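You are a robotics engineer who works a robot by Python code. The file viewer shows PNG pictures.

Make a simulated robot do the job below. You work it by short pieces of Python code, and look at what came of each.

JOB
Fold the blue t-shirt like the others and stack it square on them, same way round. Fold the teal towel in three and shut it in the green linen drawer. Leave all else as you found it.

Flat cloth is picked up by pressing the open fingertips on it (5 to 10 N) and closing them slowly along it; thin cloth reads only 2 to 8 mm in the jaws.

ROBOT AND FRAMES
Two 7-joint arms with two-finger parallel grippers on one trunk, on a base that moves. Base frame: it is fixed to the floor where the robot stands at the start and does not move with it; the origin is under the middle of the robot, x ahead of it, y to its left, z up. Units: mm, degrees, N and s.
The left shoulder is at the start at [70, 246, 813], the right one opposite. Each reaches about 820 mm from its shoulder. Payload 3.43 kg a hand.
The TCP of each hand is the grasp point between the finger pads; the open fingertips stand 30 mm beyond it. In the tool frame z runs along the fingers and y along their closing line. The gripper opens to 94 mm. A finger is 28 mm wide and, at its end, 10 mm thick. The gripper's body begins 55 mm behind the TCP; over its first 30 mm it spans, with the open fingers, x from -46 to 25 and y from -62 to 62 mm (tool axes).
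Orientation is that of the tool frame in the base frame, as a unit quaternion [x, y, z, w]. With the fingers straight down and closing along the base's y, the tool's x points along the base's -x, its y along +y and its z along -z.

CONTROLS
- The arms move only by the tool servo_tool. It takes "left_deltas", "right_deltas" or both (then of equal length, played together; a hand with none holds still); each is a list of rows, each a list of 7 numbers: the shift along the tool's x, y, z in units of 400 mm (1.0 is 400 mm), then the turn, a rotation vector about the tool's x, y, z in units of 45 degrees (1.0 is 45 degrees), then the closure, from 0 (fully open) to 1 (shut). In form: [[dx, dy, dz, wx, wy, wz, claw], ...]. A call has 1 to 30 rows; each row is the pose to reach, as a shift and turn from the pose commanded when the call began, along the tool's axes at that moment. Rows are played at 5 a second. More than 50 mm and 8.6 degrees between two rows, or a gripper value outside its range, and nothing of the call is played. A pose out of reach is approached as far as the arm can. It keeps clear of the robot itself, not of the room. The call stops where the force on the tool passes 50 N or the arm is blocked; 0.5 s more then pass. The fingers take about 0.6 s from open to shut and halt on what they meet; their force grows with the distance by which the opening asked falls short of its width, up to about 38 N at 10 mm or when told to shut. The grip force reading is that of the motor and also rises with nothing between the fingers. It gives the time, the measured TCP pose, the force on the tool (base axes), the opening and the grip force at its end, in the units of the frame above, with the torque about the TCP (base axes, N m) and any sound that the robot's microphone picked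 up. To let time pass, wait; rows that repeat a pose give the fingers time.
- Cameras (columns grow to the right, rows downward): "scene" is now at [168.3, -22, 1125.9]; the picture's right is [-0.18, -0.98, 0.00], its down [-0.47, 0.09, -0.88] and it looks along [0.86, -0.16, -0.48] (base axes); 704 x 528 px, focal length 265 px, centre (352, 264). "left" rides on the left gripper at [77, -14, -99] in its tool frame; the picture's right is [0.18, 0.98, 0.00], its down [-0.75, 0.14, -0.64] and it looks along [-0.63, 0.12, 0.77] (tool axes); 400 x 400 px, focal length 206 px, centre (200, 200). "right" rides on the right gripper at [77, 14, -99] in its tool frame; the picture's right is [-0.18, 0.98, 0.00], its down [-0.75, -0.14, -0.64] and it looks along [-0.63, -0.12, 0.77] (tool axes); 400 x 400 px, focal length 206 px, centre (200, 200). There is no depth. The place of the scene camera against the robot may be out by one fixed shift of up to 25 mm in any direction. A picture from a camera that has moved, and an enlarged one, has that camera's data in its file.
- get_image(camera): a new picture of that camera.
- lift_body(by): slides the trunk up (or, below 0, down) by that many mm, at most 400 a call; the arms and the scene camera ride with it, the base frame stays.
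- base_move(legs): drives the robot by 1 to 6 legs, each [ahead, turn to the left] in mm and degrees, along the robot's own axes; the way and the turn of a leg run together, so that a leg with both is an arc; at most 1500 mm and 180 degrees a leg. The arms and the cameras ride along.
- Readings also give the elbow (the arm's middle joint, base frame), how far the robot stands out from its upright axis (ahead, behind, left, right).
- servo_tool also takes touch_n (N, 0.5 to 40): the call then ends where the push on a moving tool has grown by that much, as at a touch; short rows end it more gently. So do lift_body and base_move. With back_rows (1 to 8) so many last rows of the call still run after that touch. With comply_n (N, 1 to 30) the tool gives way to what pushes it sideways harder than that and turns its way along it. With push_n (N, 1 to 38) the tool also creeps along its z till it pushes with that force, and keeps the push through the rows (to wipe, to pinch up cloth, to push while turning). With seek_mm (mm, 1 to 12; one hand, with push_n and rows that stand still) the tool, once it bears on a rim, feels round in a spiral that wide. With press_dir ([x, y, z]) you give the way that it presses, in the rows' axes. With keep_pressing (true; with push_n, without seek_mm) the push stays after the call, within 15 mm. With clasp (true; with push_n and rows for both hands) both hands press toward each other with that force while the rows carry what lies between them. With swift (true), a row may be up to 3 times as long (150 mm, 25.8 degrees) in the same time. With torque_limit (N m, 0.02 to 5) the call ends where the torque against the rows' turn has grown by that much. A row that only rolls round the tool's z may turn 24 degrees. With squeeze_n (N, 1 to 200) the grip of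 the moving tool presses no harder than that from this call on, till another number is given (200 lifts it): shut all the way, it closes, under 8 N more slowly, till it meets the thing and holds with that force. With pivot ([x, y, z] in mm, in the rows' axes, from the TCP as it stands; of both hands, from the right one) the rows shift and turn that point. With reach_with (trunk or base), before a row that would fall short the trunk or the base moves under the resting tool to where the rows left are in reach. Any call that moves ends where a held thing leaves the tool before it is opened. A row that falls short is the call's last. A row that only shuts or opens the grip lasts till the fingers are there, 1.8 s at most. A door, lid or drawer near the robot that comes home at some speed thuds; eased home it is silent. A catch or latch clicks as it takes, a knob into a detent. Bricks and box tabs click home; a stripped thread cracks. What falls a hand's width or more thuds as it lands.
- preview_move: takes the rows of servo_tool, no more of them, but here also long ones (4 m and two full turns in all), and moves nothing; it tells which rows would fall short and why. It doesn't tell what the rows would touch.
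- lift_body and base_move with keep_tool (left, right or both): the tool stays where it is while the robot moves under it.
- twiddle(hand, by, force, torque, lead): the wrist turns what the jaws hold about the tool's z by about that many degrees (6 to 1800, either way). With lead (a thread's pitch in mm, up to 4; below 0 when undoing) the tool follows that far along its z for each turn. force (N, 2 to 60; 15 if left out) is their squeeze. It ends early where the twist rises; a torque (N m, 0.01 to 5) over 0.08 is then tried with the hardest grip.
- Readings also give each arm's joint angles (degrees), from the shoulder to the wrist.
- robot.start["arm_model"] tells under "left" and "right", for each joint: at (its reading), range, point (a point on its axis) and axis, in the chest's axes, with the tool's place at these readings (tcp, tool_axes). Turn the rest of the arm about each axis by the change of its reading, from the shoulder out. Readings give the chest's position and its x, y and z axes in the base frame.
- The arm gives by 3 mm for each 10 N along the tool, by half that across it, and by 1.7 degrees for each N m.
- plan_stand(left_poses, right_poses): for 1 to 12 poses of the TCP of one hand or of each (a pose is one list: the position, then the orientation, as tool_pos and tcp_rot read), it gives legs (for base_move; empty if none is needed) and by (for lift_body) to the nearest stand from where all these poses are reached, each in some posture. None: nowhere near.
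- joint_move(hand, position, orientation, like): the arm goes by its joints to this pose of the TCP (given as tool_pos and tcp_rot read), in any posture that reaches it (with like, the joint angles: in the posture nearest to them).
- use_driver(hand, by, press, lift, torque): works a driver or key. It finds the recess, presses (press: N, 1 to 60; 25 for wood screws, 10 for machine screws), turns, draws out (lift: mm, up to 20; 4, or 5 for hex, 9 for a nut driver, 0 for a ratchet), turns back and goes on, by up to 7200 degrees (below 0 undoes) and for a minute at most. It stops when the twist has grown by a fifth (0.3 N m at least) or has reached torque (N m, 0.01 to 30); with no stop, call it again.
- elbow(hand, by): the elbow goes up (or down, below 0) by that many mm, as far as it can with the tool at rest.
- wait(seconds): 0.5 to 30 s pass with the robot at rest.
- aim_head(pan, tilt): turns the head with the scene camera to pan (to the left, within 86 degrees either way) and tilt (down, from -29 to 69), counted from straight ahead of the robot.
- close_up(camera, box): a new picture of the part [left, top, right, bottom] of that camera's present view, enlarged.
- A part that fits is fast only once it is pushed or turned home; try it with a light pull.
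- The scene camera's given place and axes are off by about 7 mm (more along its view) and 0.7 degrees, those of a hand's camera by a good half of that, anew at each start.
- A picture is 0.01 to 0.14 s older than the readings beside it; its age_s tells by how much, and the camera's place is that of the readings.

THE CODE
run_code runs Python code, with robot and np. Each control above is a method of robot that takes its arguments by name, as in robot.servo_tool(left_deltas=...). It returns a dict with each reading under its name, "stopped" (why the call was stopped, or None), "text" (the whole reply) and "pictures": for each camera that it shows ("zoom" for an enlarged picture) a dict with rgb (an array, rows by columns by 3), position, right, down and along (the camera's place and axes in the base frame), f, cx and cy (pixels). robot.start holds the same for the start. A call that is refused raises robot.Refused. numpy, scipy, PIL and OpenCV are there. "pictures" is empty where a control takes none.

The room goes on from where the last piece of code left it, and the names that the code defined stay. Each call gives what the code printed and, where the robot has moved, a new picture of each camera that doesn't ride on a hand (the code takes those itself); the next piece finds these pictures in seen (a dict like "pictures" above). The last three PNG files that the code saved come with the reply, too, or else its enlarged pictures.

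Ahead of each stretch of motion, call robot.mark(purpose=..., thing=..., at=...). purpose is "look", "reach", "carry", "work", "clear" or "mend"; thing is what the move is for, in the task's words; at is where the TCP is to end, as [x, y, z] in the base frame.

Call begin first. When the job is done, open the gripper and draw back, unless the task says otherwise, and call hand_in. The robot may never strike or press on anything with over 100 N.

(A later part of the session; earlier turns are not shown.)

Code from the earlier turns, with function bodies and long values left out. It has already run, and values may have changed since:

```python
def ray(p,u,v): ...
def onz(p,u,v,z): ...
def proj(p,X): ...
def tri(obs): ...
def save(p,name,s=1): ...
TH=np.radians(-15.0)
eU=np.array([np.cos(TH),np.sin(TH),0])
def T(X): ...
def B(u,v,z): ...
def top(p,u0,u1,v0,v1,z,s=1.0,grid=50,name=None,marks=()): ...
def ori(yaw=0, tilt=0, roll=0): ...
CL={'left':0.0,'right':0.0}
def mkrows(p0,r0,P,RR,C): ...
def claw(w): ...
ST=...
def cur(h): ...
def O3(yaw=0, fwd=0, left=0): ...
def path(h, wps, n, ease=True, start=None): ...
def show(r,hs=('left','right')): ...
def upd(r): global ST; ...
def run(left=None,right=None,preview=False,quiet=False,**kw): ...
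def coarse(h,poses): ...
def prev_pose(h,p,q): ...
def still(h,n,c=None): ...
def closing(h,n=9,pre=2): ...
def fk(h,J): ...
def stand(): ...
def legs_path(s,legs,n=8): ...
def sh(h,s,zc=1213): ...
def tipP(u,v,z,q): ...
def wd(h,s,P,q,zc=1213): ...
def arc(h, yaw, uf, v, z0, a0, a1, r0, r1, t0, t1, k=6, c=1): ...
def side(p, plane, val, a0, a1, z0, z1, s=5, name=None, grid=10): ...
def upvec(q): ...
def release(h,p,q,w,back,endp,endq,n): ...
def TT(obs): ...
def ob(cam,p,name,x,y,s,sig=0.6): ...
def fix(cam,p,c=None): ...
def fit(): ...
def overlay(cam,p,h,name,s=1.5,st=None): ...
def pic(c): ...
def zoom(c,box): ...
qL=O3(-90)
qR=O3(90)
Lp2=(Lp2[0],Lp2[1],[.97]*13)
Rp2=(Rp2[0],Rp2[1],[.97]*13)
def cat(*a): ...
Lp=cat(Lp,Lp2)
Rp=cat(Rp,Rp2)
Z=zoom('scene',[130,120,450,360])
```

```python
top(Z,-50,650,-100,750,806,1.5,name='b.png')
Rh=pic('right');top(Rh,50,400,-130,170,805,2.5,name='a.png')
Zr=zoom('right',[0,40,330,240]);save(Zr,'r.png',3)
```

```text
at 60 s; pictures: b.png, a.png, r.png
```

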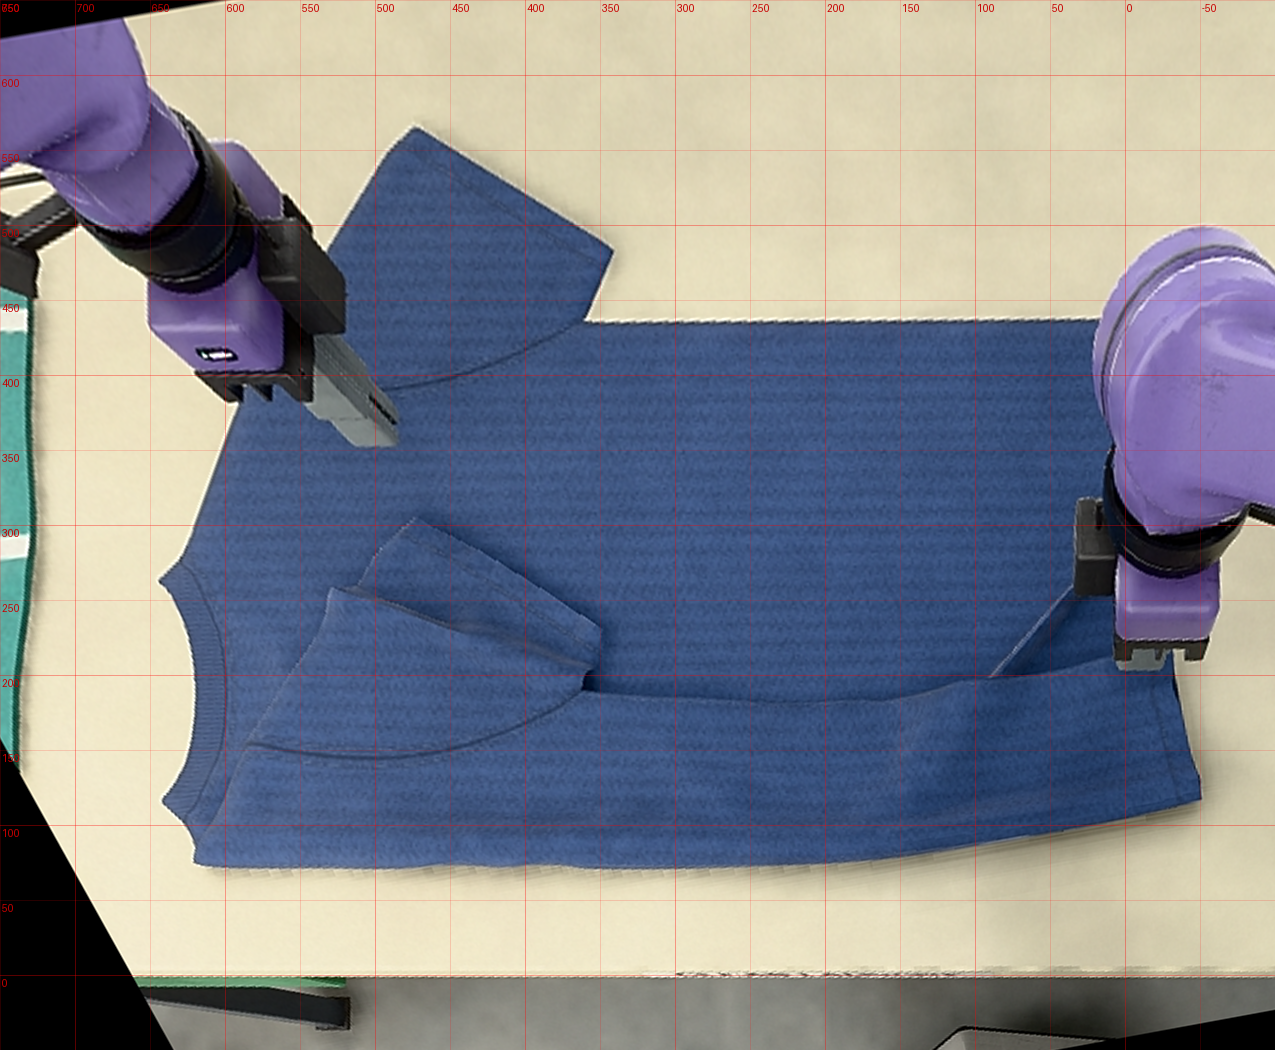

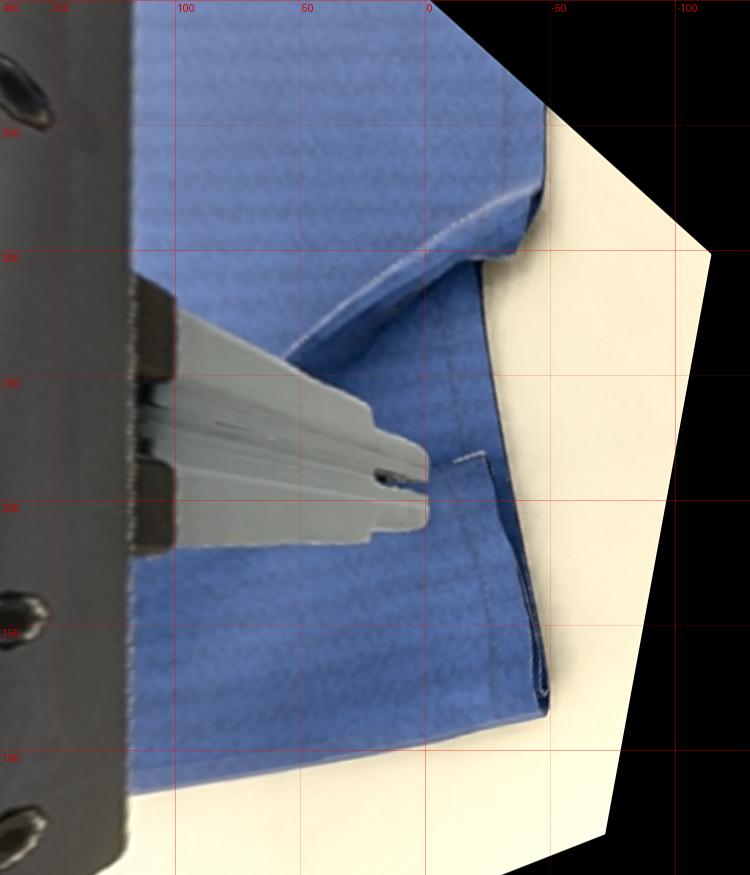

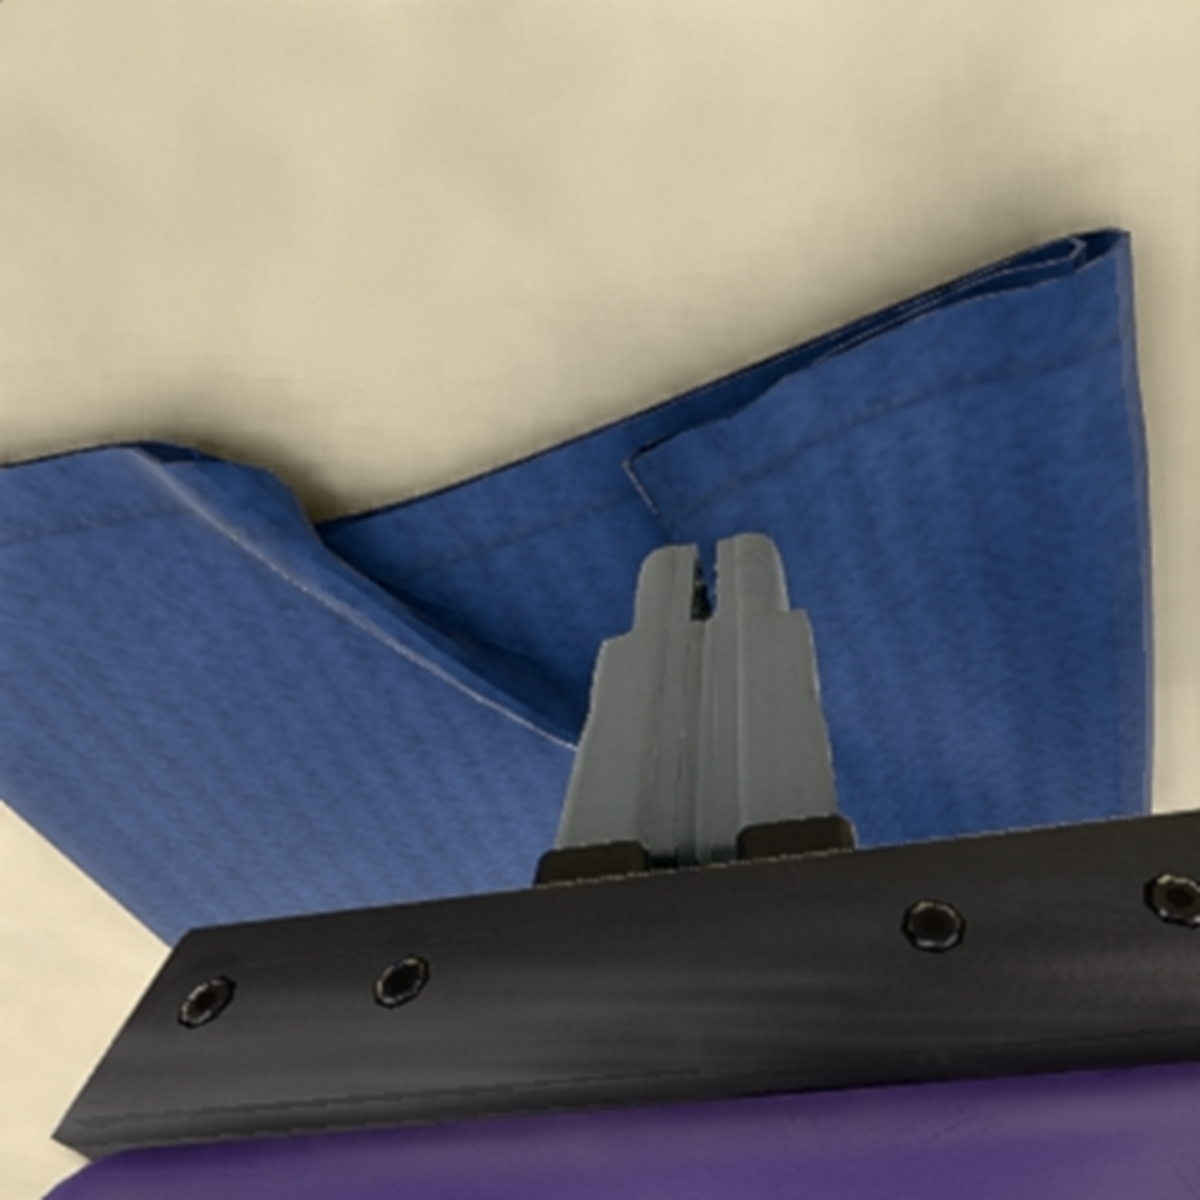

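```python
robot.mark(purpose="mend",thing="blue t-shirt: slide the hem corner back",at=list(B(93,-18,835)))
r=run(right=path('right',[(0.6,B(155,-14,862),O3(98),.97),(1,B(150,-15,843),O3(100),.97)],5),quiet=True)
r=upd(robot.servo_tool(right_deltas=still('right',5),push_n=4));show(r,['right'])
p0,q0=cur('right');z0=p0[2]
r=run(right=path('right',[(1,B(93,-18,z0),O3(88),.97)],8),push_n=4)
Z=zoom('scene',[130,120,450,360]);top(Z,-50,650,-100,750,806,1.5,name='b.png')
save(pic('right'),'r.png',2)
Za=zoom('scene',[195,190,285,257]);save(Za,'a.png',1.5)
```

```text
right uvz [149.9 -15.1 837. ] F [0.4, -0.2, 0.8] w 2.7 gf 0.0 J [61.2, 31.9, 88.0, 109.2, -89.1, -98.6, 5.6] elb [  39.4 -327.2 1087. ]
t 63.0 chest z 1213.8 ["right joints allow a turn about the tool's z of: [160.0, -170.0]"]
right uvz [ 92.9 -17.9 834.9] F [1.4, -0.2, 2.9] w 2.7 gf 0.0 J [61.2, 35.3, 82.8, 119.4, -92.6, -98.2, 25.1] elb [  29.9 -342.1 1088. ]
t 65.0 chest z 1213.8 ["right joints allow a turn about the tool's z of: [140.0, -190.0]"]
at 65 s; pictures: scene, b.png, r.png, a.png
```

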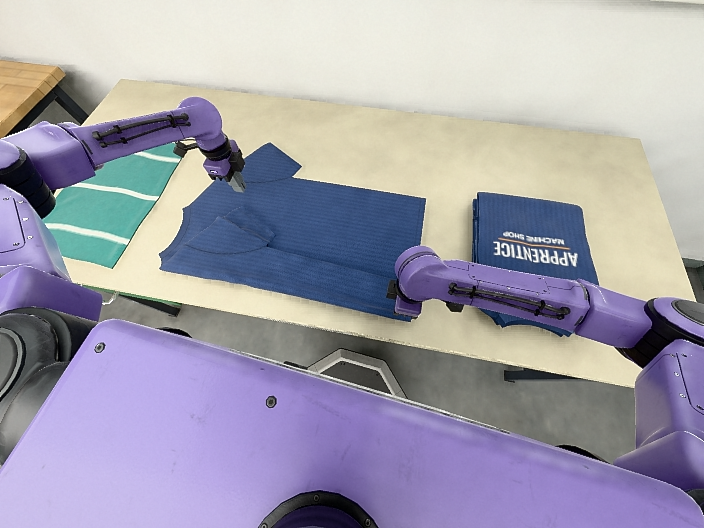

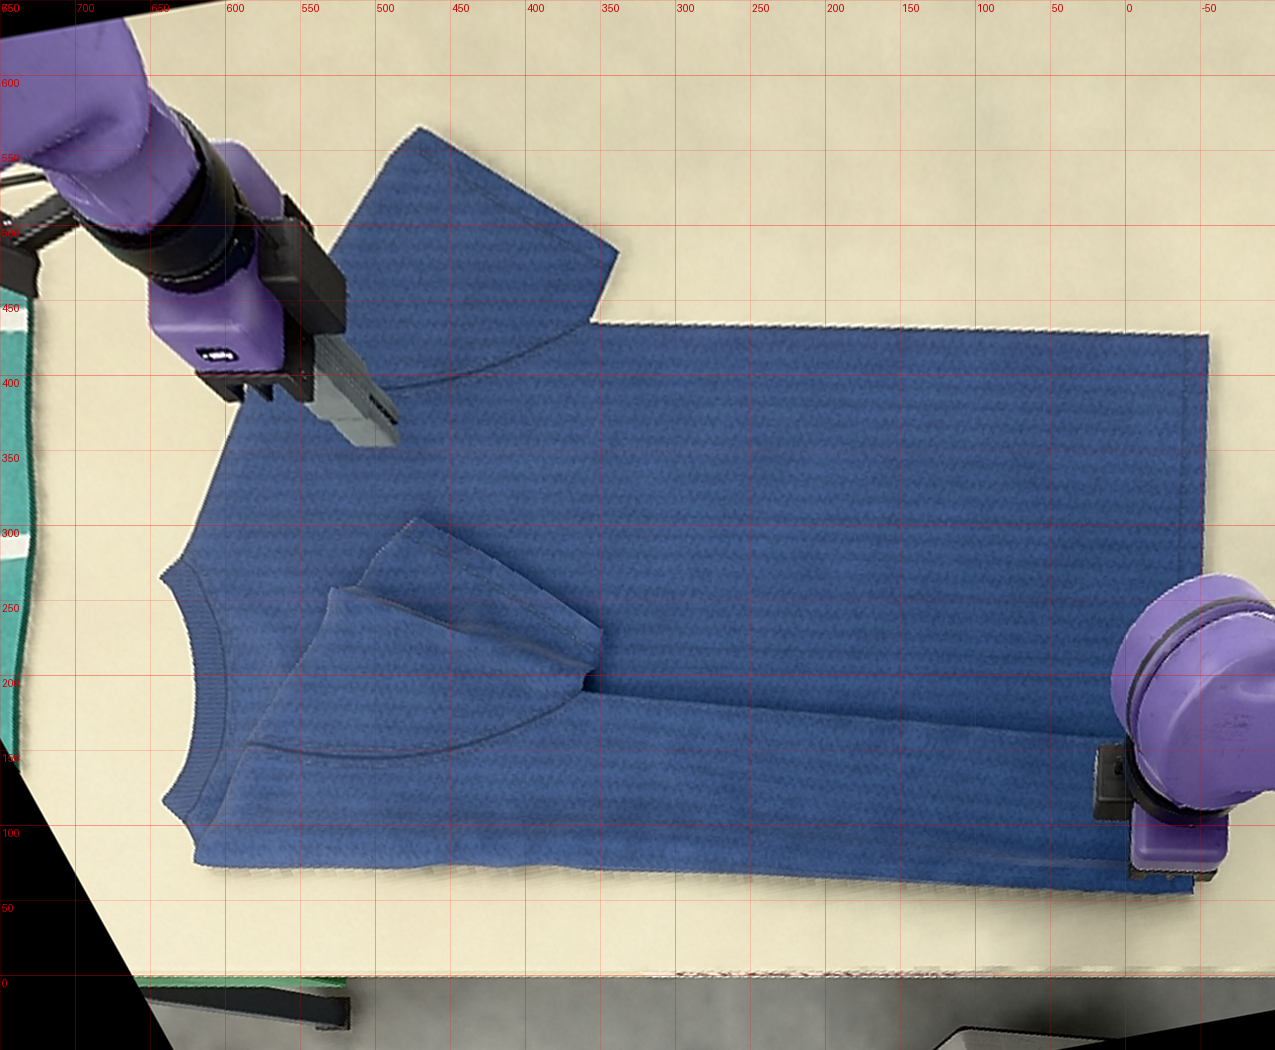

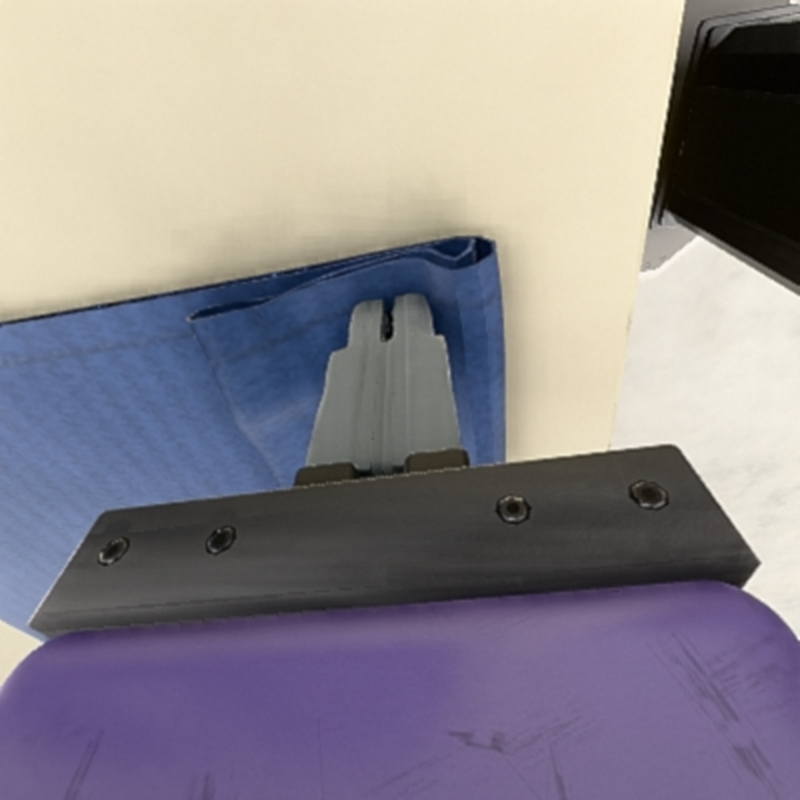

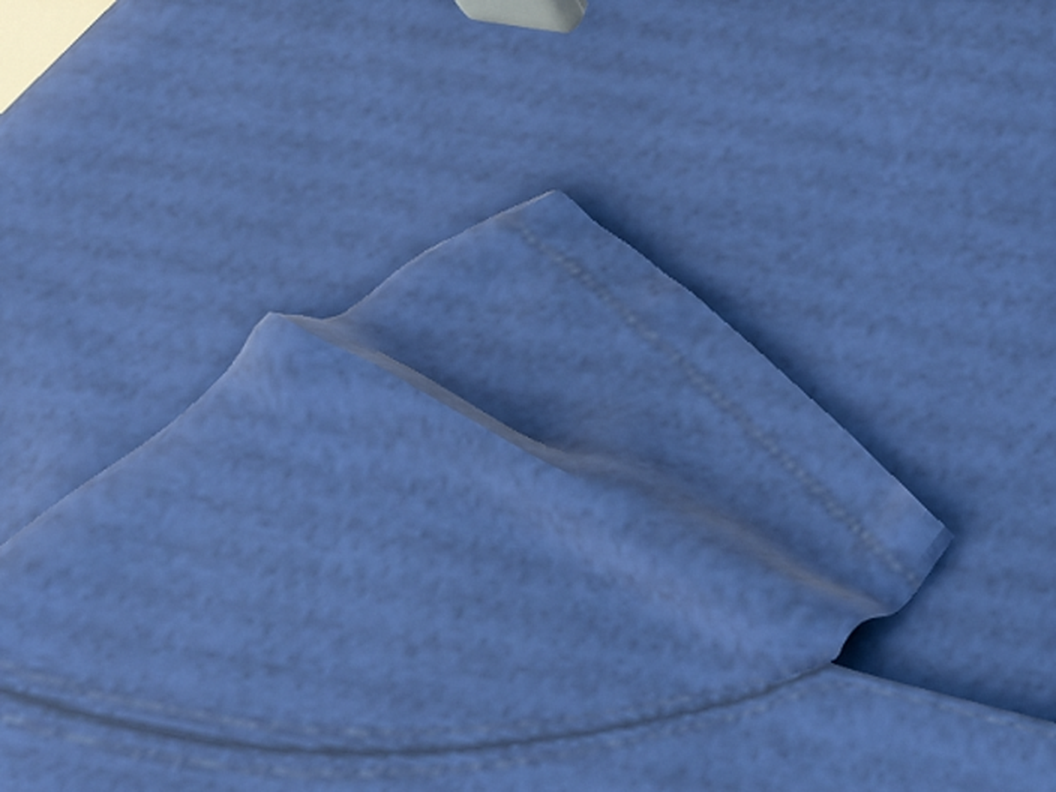

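```python
Zl=zoom('left',[0,20,220,240]);save(Zl,'l.png',2.5)
s_=400/220*2.5
def L2z(x,y): return ((x/2-0)*400/220,(y/2-20)*400/220)
print(TT([(Za,272/1.5,313/1.5),(Zl,*L2z(157,122))]))
print(TT([(Za,556/1.5,191/1.5),(Zl,*L2z(316,287))]))
top(Za,150,330,340,560,820,4,name='a.png',grid=20)
```

```text
(array([252.2, 521.5, 816.2]), [0.5, 0.5])
(array([304.1, 471. , 807.5]), [0.0, 0.0])
at 65 s; pictures: l.png, a.png
```

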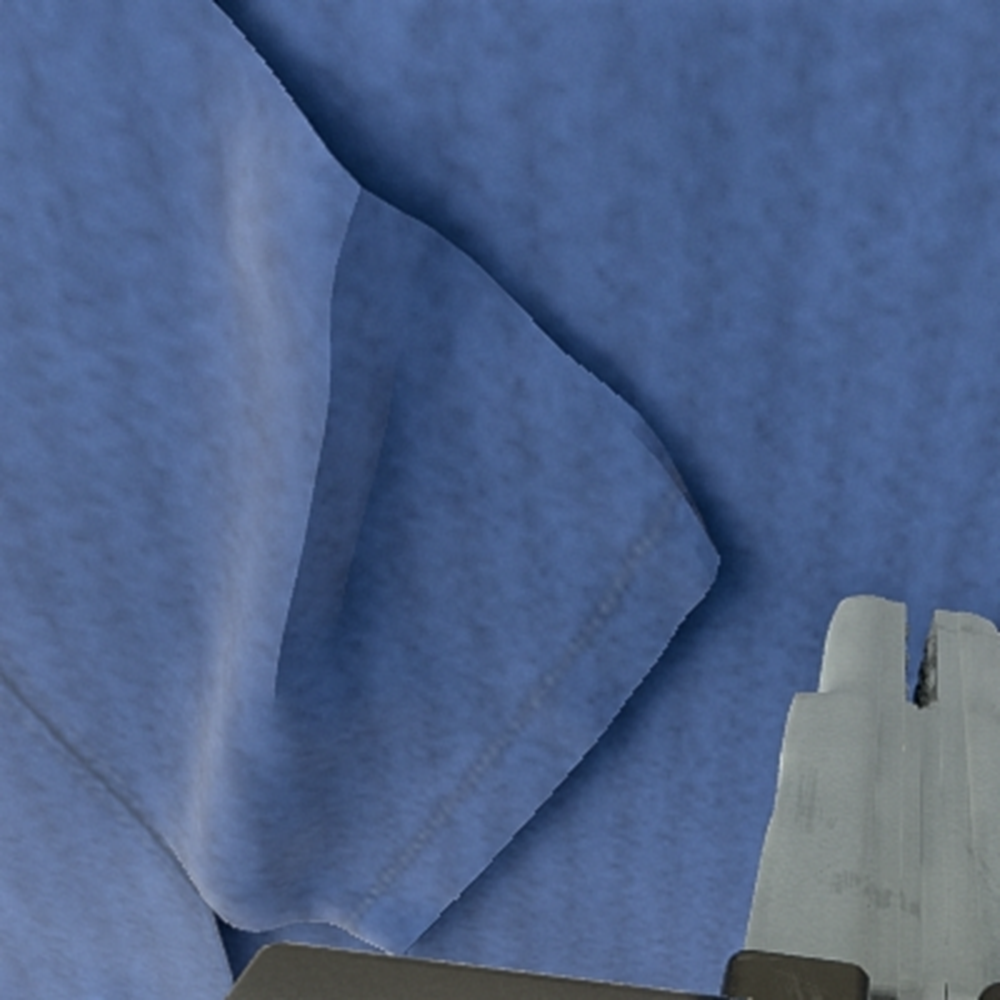

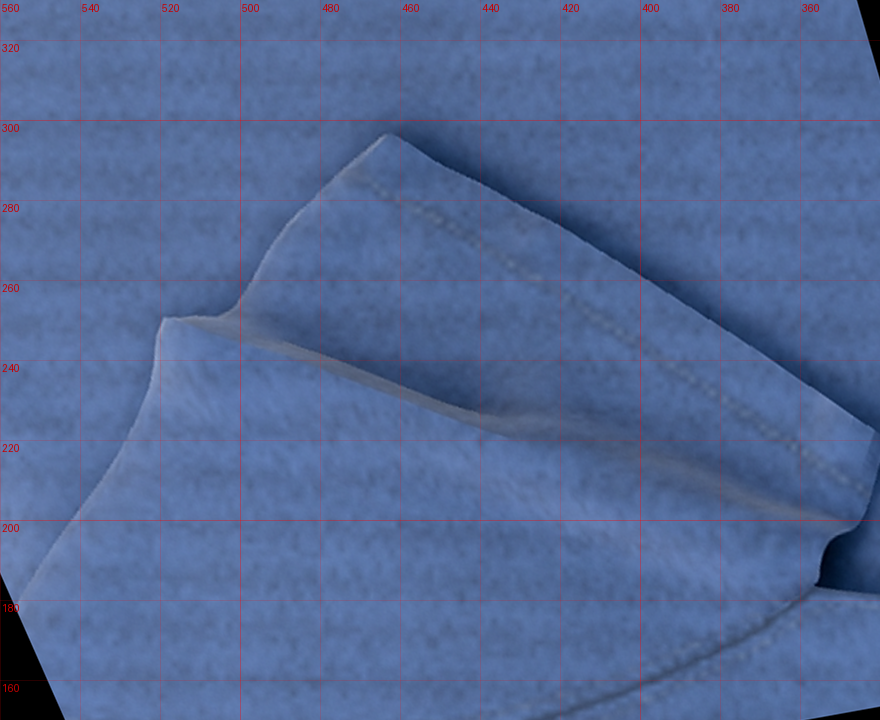

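```python
robot.mark(purpose="reach",thing="blue t-shirt: far sleeve and hem corner",at=list(B(536,466,880)))
s=stand();d=130*np.array([np.cos(np.radians(s[2])),np.sin(np.radians(s[2]))])
Lp=path('left',[(1,B(534-d[0],466-d[1],885),O3(-90),claw(33))],8)
Rp=path('right',[(0.25,B(96,-18,868),O3(89),.97),(1,B(406-d[0],-33-d[1],885),O3(90),claw(31))],8)
r=run(left=Lp,right=Rp,quiet=True)
r=upd(robot.base_move(legs=[[130,0]]));show(r);print(stand())
Lh=pic('left');Rh=pic('right')
top(Lh,430,630,380,580,804,4,name='l.png',grid=20)
top(Rh,300,500,-120,80,804,4,name='r.png',grid=20)
```

```text
left uvz [531.  465.3 887.2] F [-0.1, -0.3, -0.6] w 31.5 gf 0.1 J [85.4, 48.4, 69.9, 53.1, -53.9, -82.4, -58.6] elb [ 216.7  479.2 1187. ]
right uvz [402.  -34.4 884.2] F [0.7, -0.6, -0.3] w 31.9 gf 0.1 J [69.0, 23.1, 94.2, 84.8, -77.1, -101.4, -1.2] elb [ 201.7 -299.2 1116. ]
t 68.7 chest z 1213.9 []
[-96.4  61.4  -4.9]
at 69 s; pictures: scene, l.png, r.png
```

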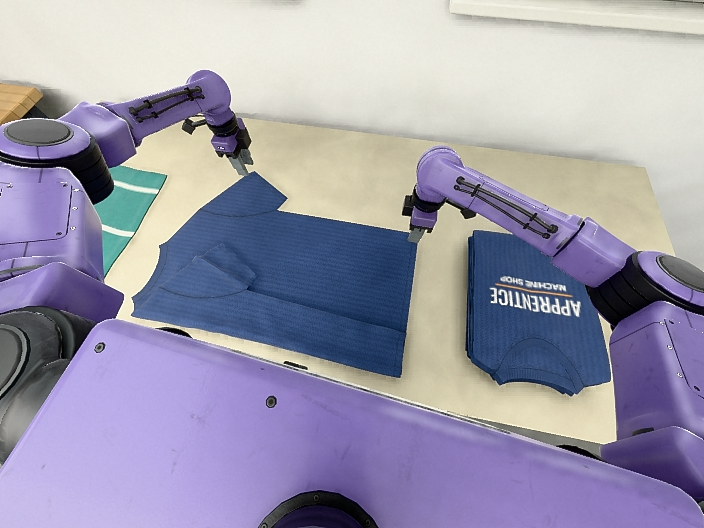

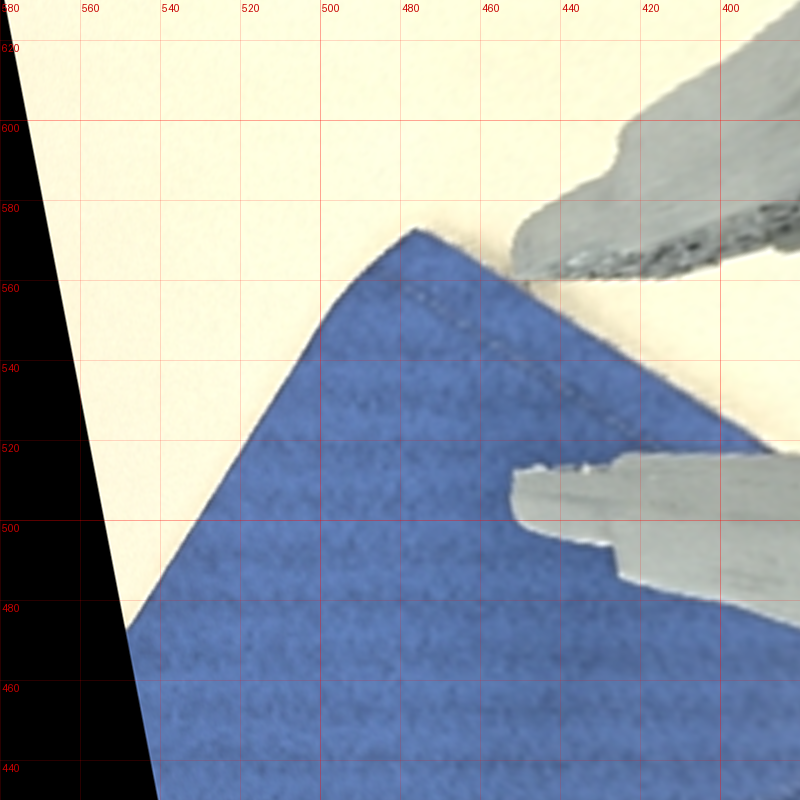

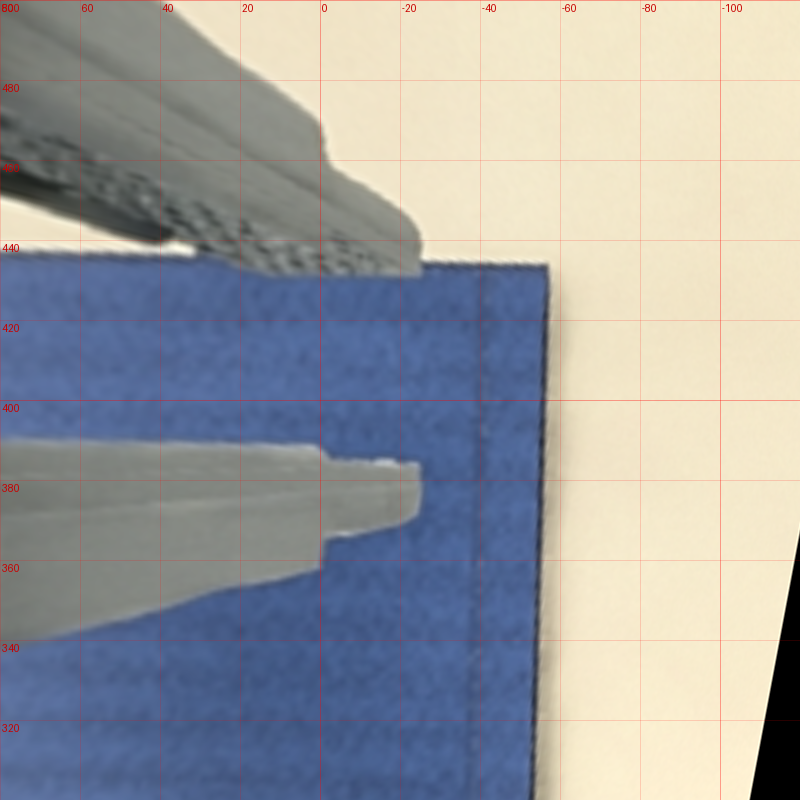

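```python
Z=zoom('scene',[110,140,450,395]);top(Z,-50,650,-100,750,804,1.5,name='b.png')
print(r['text'])
```

```text
t: 68.7
left_tool_pos: [1113.9, 183.2, 887.2]
left_tcp_rot: [0.792, 0.61, -0.002, 0.002]
left_force: [-0.1, -0.3, -0.6]
left_wrist_torque: [0.06, 0.01, 0.0]
left_gripper_width: 31.5
left_grip_force: 0.1
left_joint angles: [85.4, 48.4, 69.9, 53.1, -53.9, -82.4, -58.6]
left_elbow: [814.0, 278.0, 1187.0]
right_tool_pos: [860.0, -266.0, 884.2]
right_tcp_rot: [-0.607, 0.794, 0.002, 0.001]
right_force: [0.7, -0.6, -0.3]
right_wrist_torque: [0.1, 0.13, 0.0]
right_gripper_width: 31.9
right_grip_force: 0.1
right_joint angles: [69.0, 23.1, 94.2, 84.8, -77.1, -101.4, -1.2]
right_elbow: [598.0, -470.0, 1116.0]
trunk travel left (down, up): [-794.0, 46.0]
robot x, y, heading: [403.4, -44.5, -19.9]
stands out: [650.0, 270.0, 560.0, 400.0]
chest position: [396.7, -44.5, 1213.9]
chest axes: [[0.9416, -0.3367, 0.0028], [0.3367, 0.9416, 0.0], [-0.0027, 0.001, 1.0]]
head pan, tilt: [15.0, 66.0]
at 69 s; pictures: b.png
```

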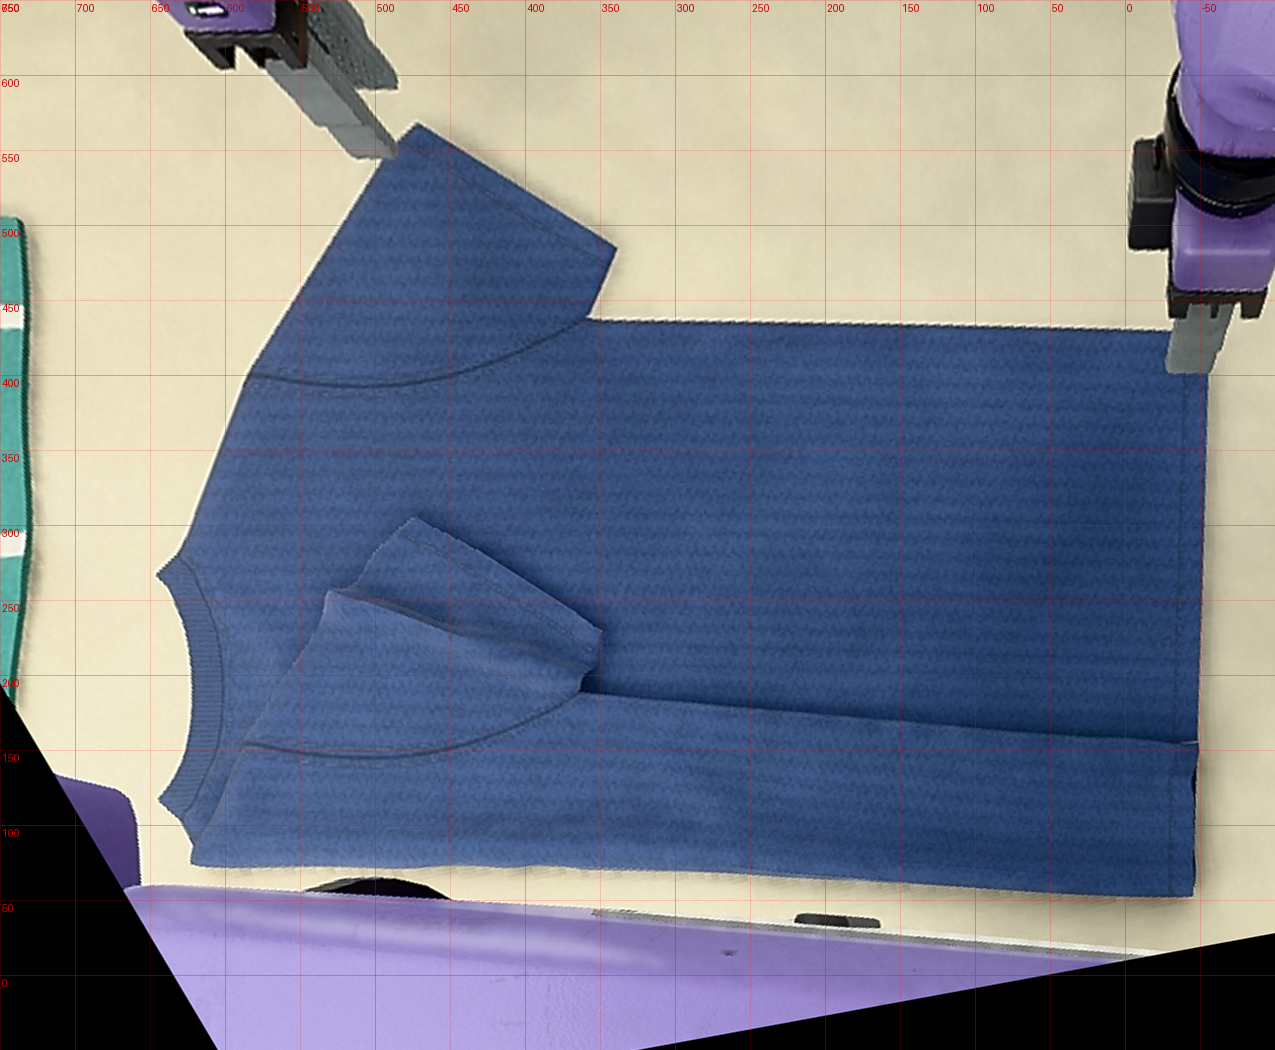

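```python
def stand():
    t=T(ST['chest position']);a=ST['chest axes'][0];return np.array([t[0],t[1],np.degrees(np.arctan2(a[1],a[0])-TH)])
qL=O3(-90);qR=O3(90)
r=run(left=path('left',[(1,B(542,476,839),qL,CL['left'])],4),right=path('right',[(1,B(411,-36,839),qR,CL['right'])],4),quiet=True)
r=upd(robot.servo_tool(left_deltas=still('left',6),right_deltas=still('right',6),push_n=7));show(r)
robot.mark(purpose="work",thing="blue t-shirt: pinch up far sleeve and hem corner",at=list(B(528,476,832)))
def pinchrows(h,shift,n=8,hold=2):
    p0,q0=cur(h);c0=CL[h]
    P=[p0+shift*min(1,(i+1)/n) for i in range(n+hold)];C=[c0+(1-c0)*min(1,(i+1)/n) for i in range(n+hold)]
    return P,[q0]*(n+hold),C
r=run(left=pinchrows('left',-14*eU),right=pinchrows('right',-14*eU),push_n=7)
Zl=zoom('left',[140,100,270,230]);save(Zl,'l.png',2);Zr=zoom('right',[130,100,260,230]);save(Zr,'r.png',2)
```

```text
left uvz [544.  475.3 832.6] F [0.3, 0.6, 6.4] w 31.5 gf 0.3 J [76.9, 38.8, 70.6, 34.7, -50.5, -78.2, -69.1] elb [ 236.8  439.  1149. ]
right uvz [412.8 -36.2 832.5] F [1.5, -1.5, 6.9] w 30.8 gf 0.0 J [65.0, 19.8, 92.7, 76.8, -83.0, -95.2, -7.3] elb [ 200.2 -282.  1096. ]
t 71.4 chest z 1214.1 ["left joints allow a turn about the tool's z of: [100.0, -250.0]", "right joints allow a turn about the tool's z of: [180.0, -160.0]"]
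left uvz [530.3 474.7 832.5] F [2.1, -1.3, 6.4] w 1.5 gf 1.8 J [79.0, 44.4, 68.7, 44.9, -53.0, -75.2, -65.8] elb [ 224.   463.6 1160. ]
right uvz [399.4 -36.  832.6] F [2.7, 0.0, 7.2] w 3.4 gf 11.8 J [65.1, 21.7, 91.7, 80.8, -83.1, -94.6, -5.3] elb [ 196.7 -292.3 1097. ]
t 73.7 chest z 1214.1 ["left joints allow a turn about the tool's z of: [110.0, -250.0]", "right joints allow a turn about the tool's z of: [180.0, -160.0]"]
at 74 s; pictures: scene, l.png, r.png
```

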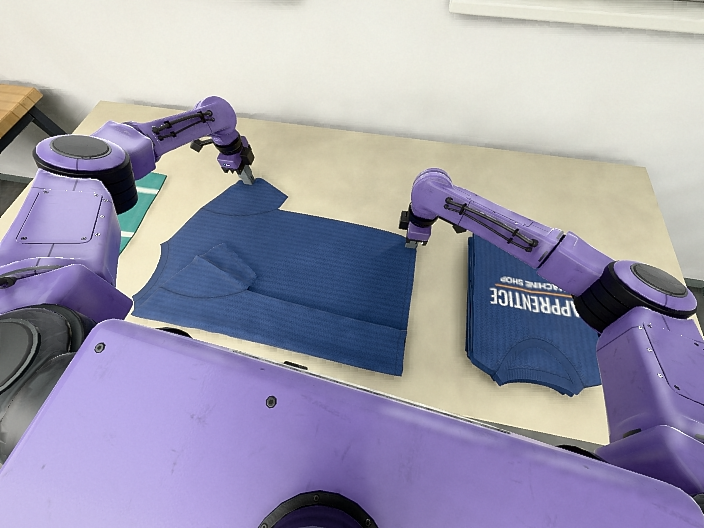

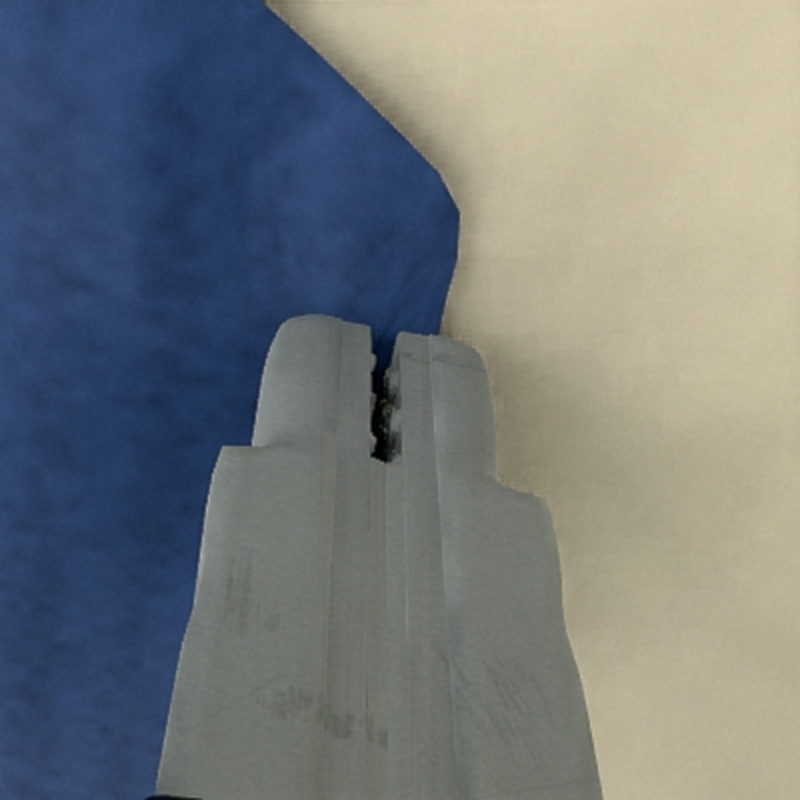

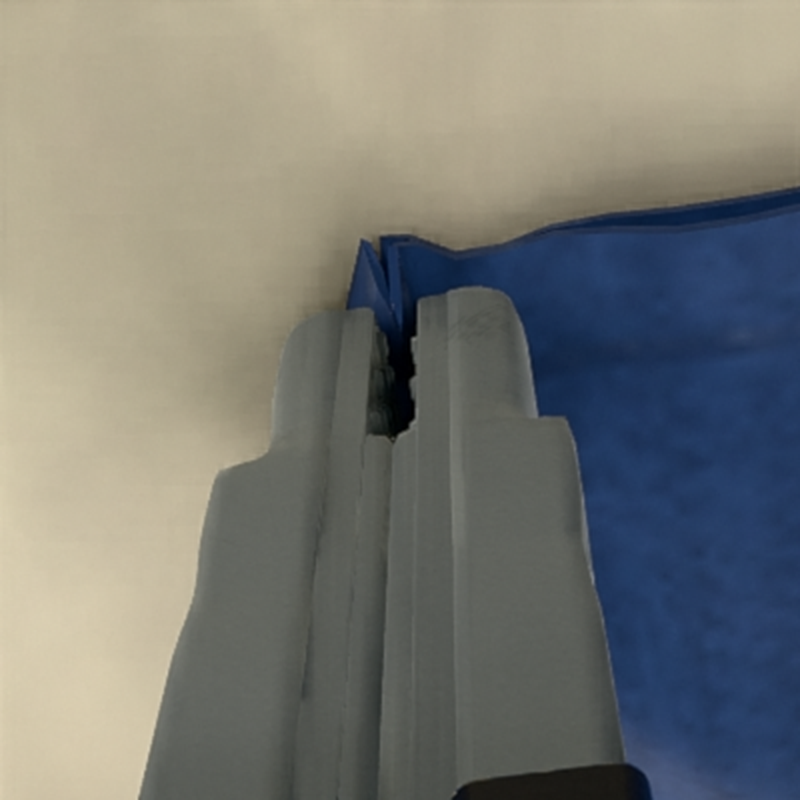

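```python
r=upd(robot.wait(seconds=0.5));show(r)
Za=zoom('scene',[195,150,305,232]);save(Za,'a.png',1.5)
Lh=pic('left');save(Lh,'l.png',2);top(Lh,430,630,380,580,804,4,name='b.png',grid=20)
```

```text
left uvz [530.2 474.7 832.5] F [2.4, -1.2, 7.5] w 1.5 gf 1.8 J [79.0, 44.4, 68.7, 45.0, -53.0, -75.1, -65.8] elb [ 224.   463.6 1160. ]
right uvz [399.4 -36.  832.6] F [3.5, -0.5, 7.3] w 3.4 gf 11.6 J [65.1, 21.7, 91.6, 80.8, -83.1, -94.6, -5.3] elb [ 196.7 -292.3 1097. ]
t 74.2 chest z 1214.1 []
at 74 s; pictures: scene, a.png, l.png, b.png
```

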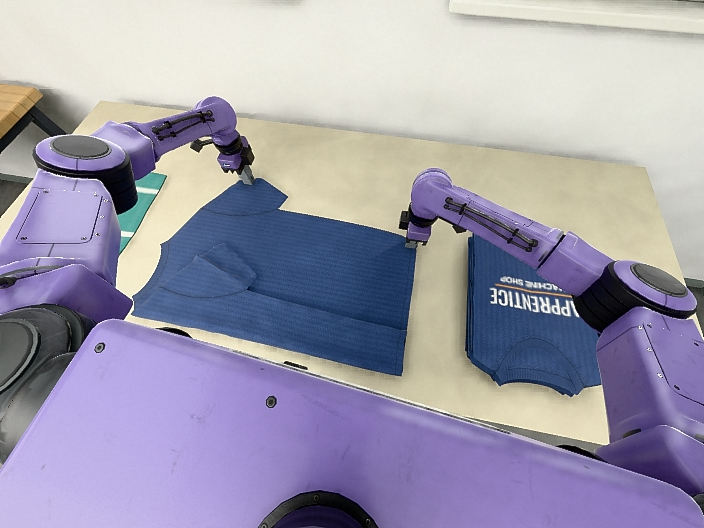

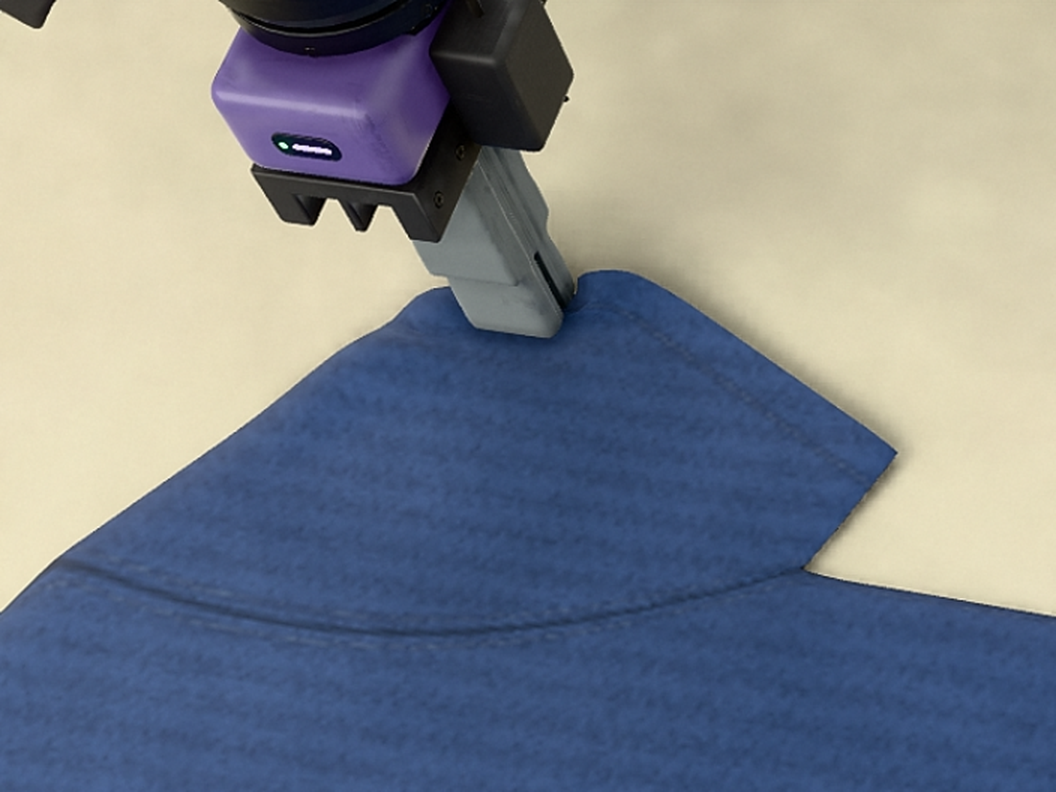

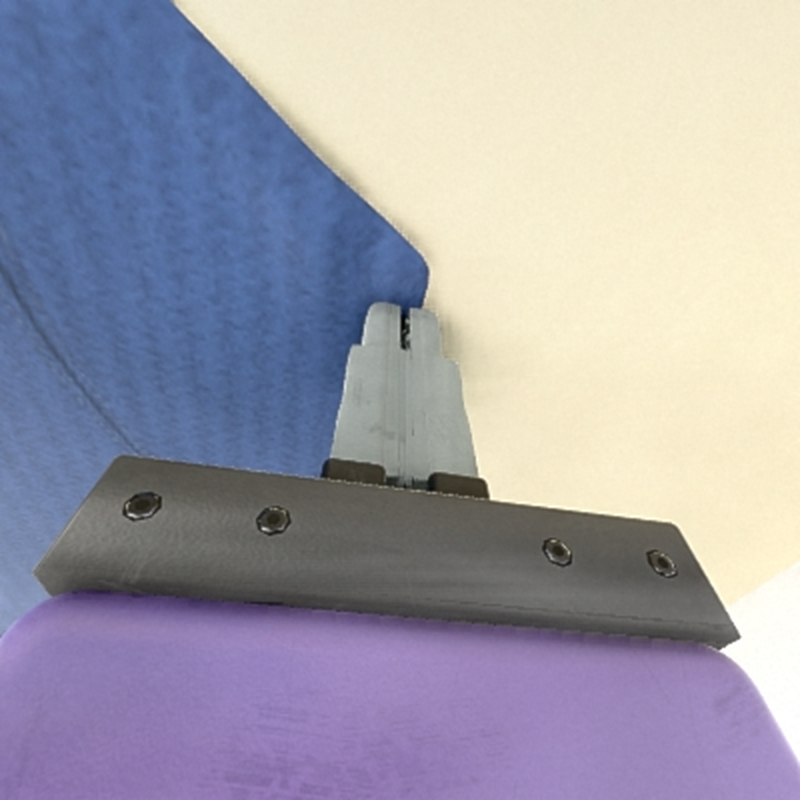

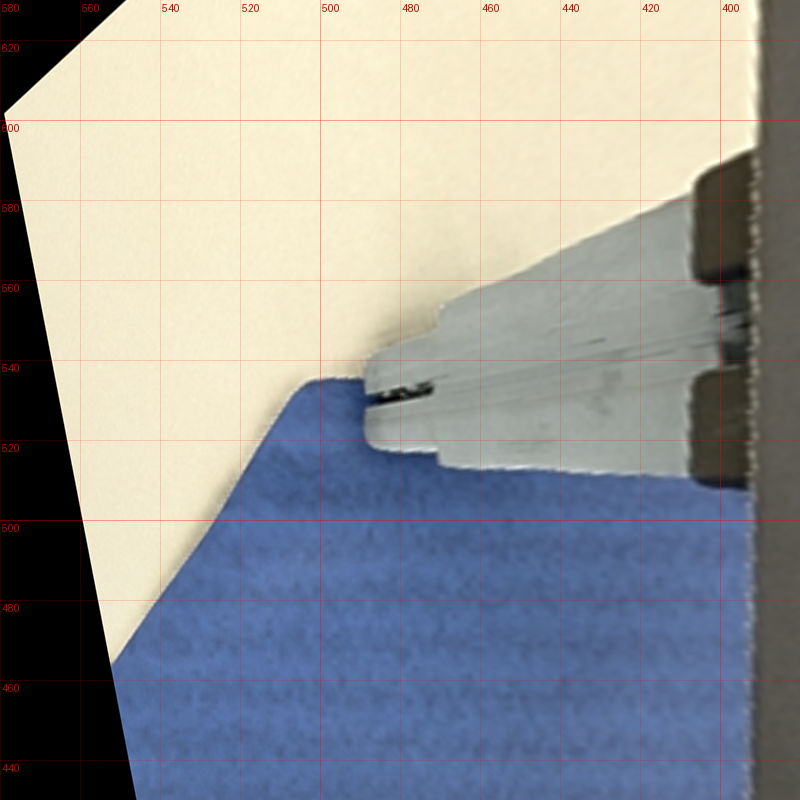

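```python
robot.mark(purpose="mend",thing="blue t-shirt: pinch the far sleeve again",at=list(B(497,478,832)))
r=run(left=path('left',[(0.35,B(530,475,856),qL,1.0),(0.7,B(500,478,856),qL,claw(48)),(1,B(497,478,843),qL,claw(48))],7,ease=False))
Lh=pic('left');save(Lh,'l.png',2);top(Lh,430,630,380,580,805,4,name='b.png',grid=20)
```

```text
left uvz [496.1 479.2 839.7] F [-0.2, -0.6, 0.4] w 48.3 gf 0.0 J [84.1, 53.3, 64.3, 60.5, -56.8, -73.4, -60.4] elb [ 198.9  499.3 1181. ]
t 76.1 chest z 1214.1 ["left joints allow a turn about the tool's z of: [110.0, -280.0]"]
at 76 s; pictures: scene, l.png, b.png
```

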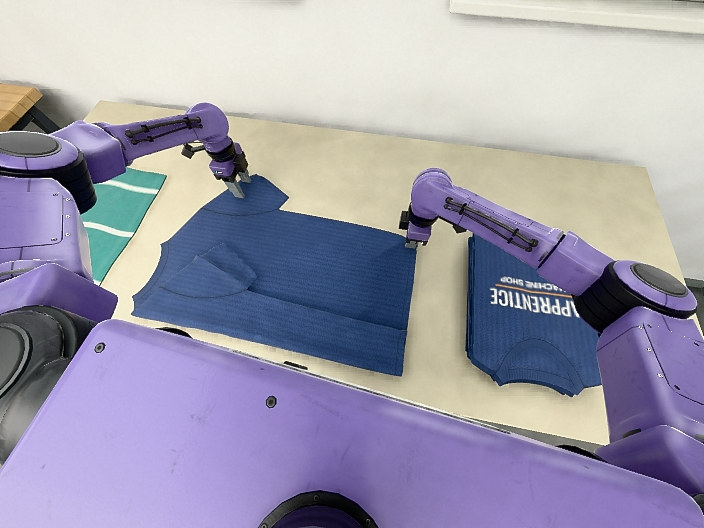

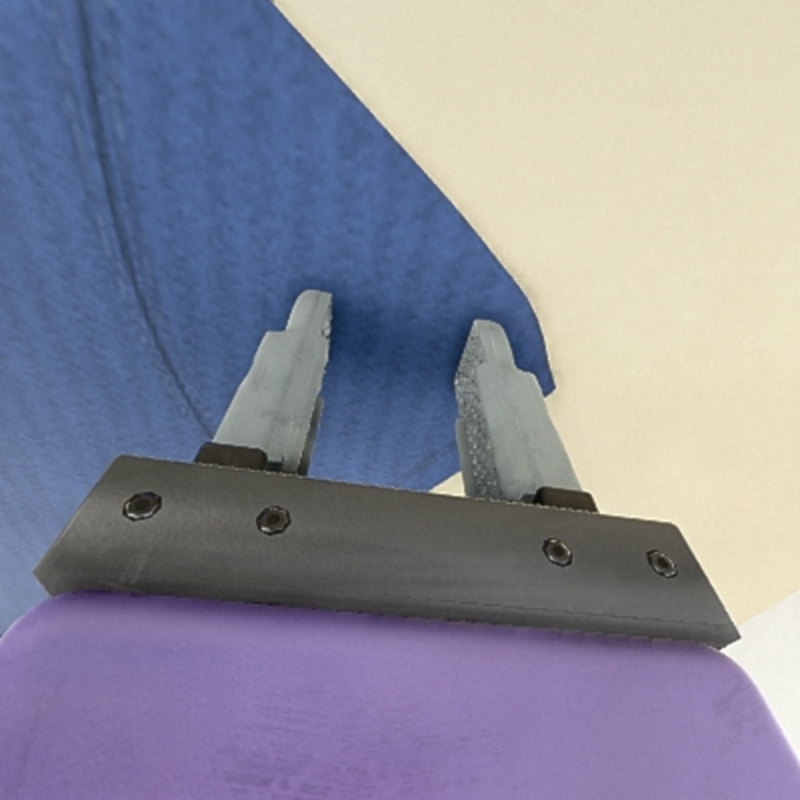

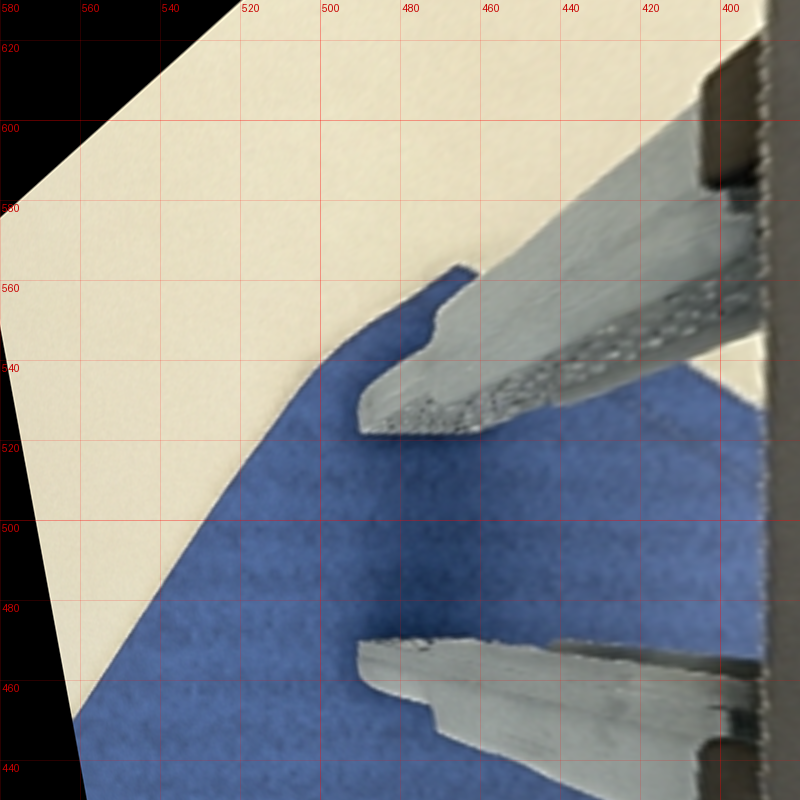

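```python
r=run(left=path('left',[(1,B(514,474,840),qL,claw(48))],2,ease=False),quiet=True)
r=upd(robot.servo_tool(left_deltas=still('left',6),push_n=8));show(r,['left'])
def pinchrows(h,shift,n=12,hold=2):
    p0,q0=cur(h);c0=CL[h]
    P=[p0+shift*(i+1)/(n+hold) for i in range(n+hold)];C=[1.0 if i>=n-1 else c0+(1-c0)*(i+1)/n for i in range(n+hold)]
    return P,[q0]*(n+hold),C
r=run(left=pinchrows('left',-12*eU),push_n=8)
Zl=zoom('left',[140,100,270,230]);save(Zl,'l.png',2)
Za=zoom('scene',[195,150,305,232]);save(Za,'a.png',1.5)
```

```text
left uvz [514.7 473.6 832.4] F [-0.7, 0.6, 8.1] w 48.3 gf 0.1 J [81.6, 47.7, 64.8, 51.9, -53.6, -73.4, -63.3] elb [ 216.  478. 1171.]
t 78.2 chest z 1214.2 ["left joints allow a turn about the tool's z of: [110.0, -270.0]"]
left uvz [503.9 472.6 832.3] F [1.7, -1.1, 8.8] w 3.8 gf 24.1 J [83.9, 50.3, 61.9, 57.3, -54.8, -71.3, -61.6] elb [ 208.1  488.3 1179. ]
t 101.9 chest z 1214.1 ["left joints allow a turn about the tool's z of: [110.0, -270.0]"]
at 102 s; pictures: scene, l.png, a.png
```

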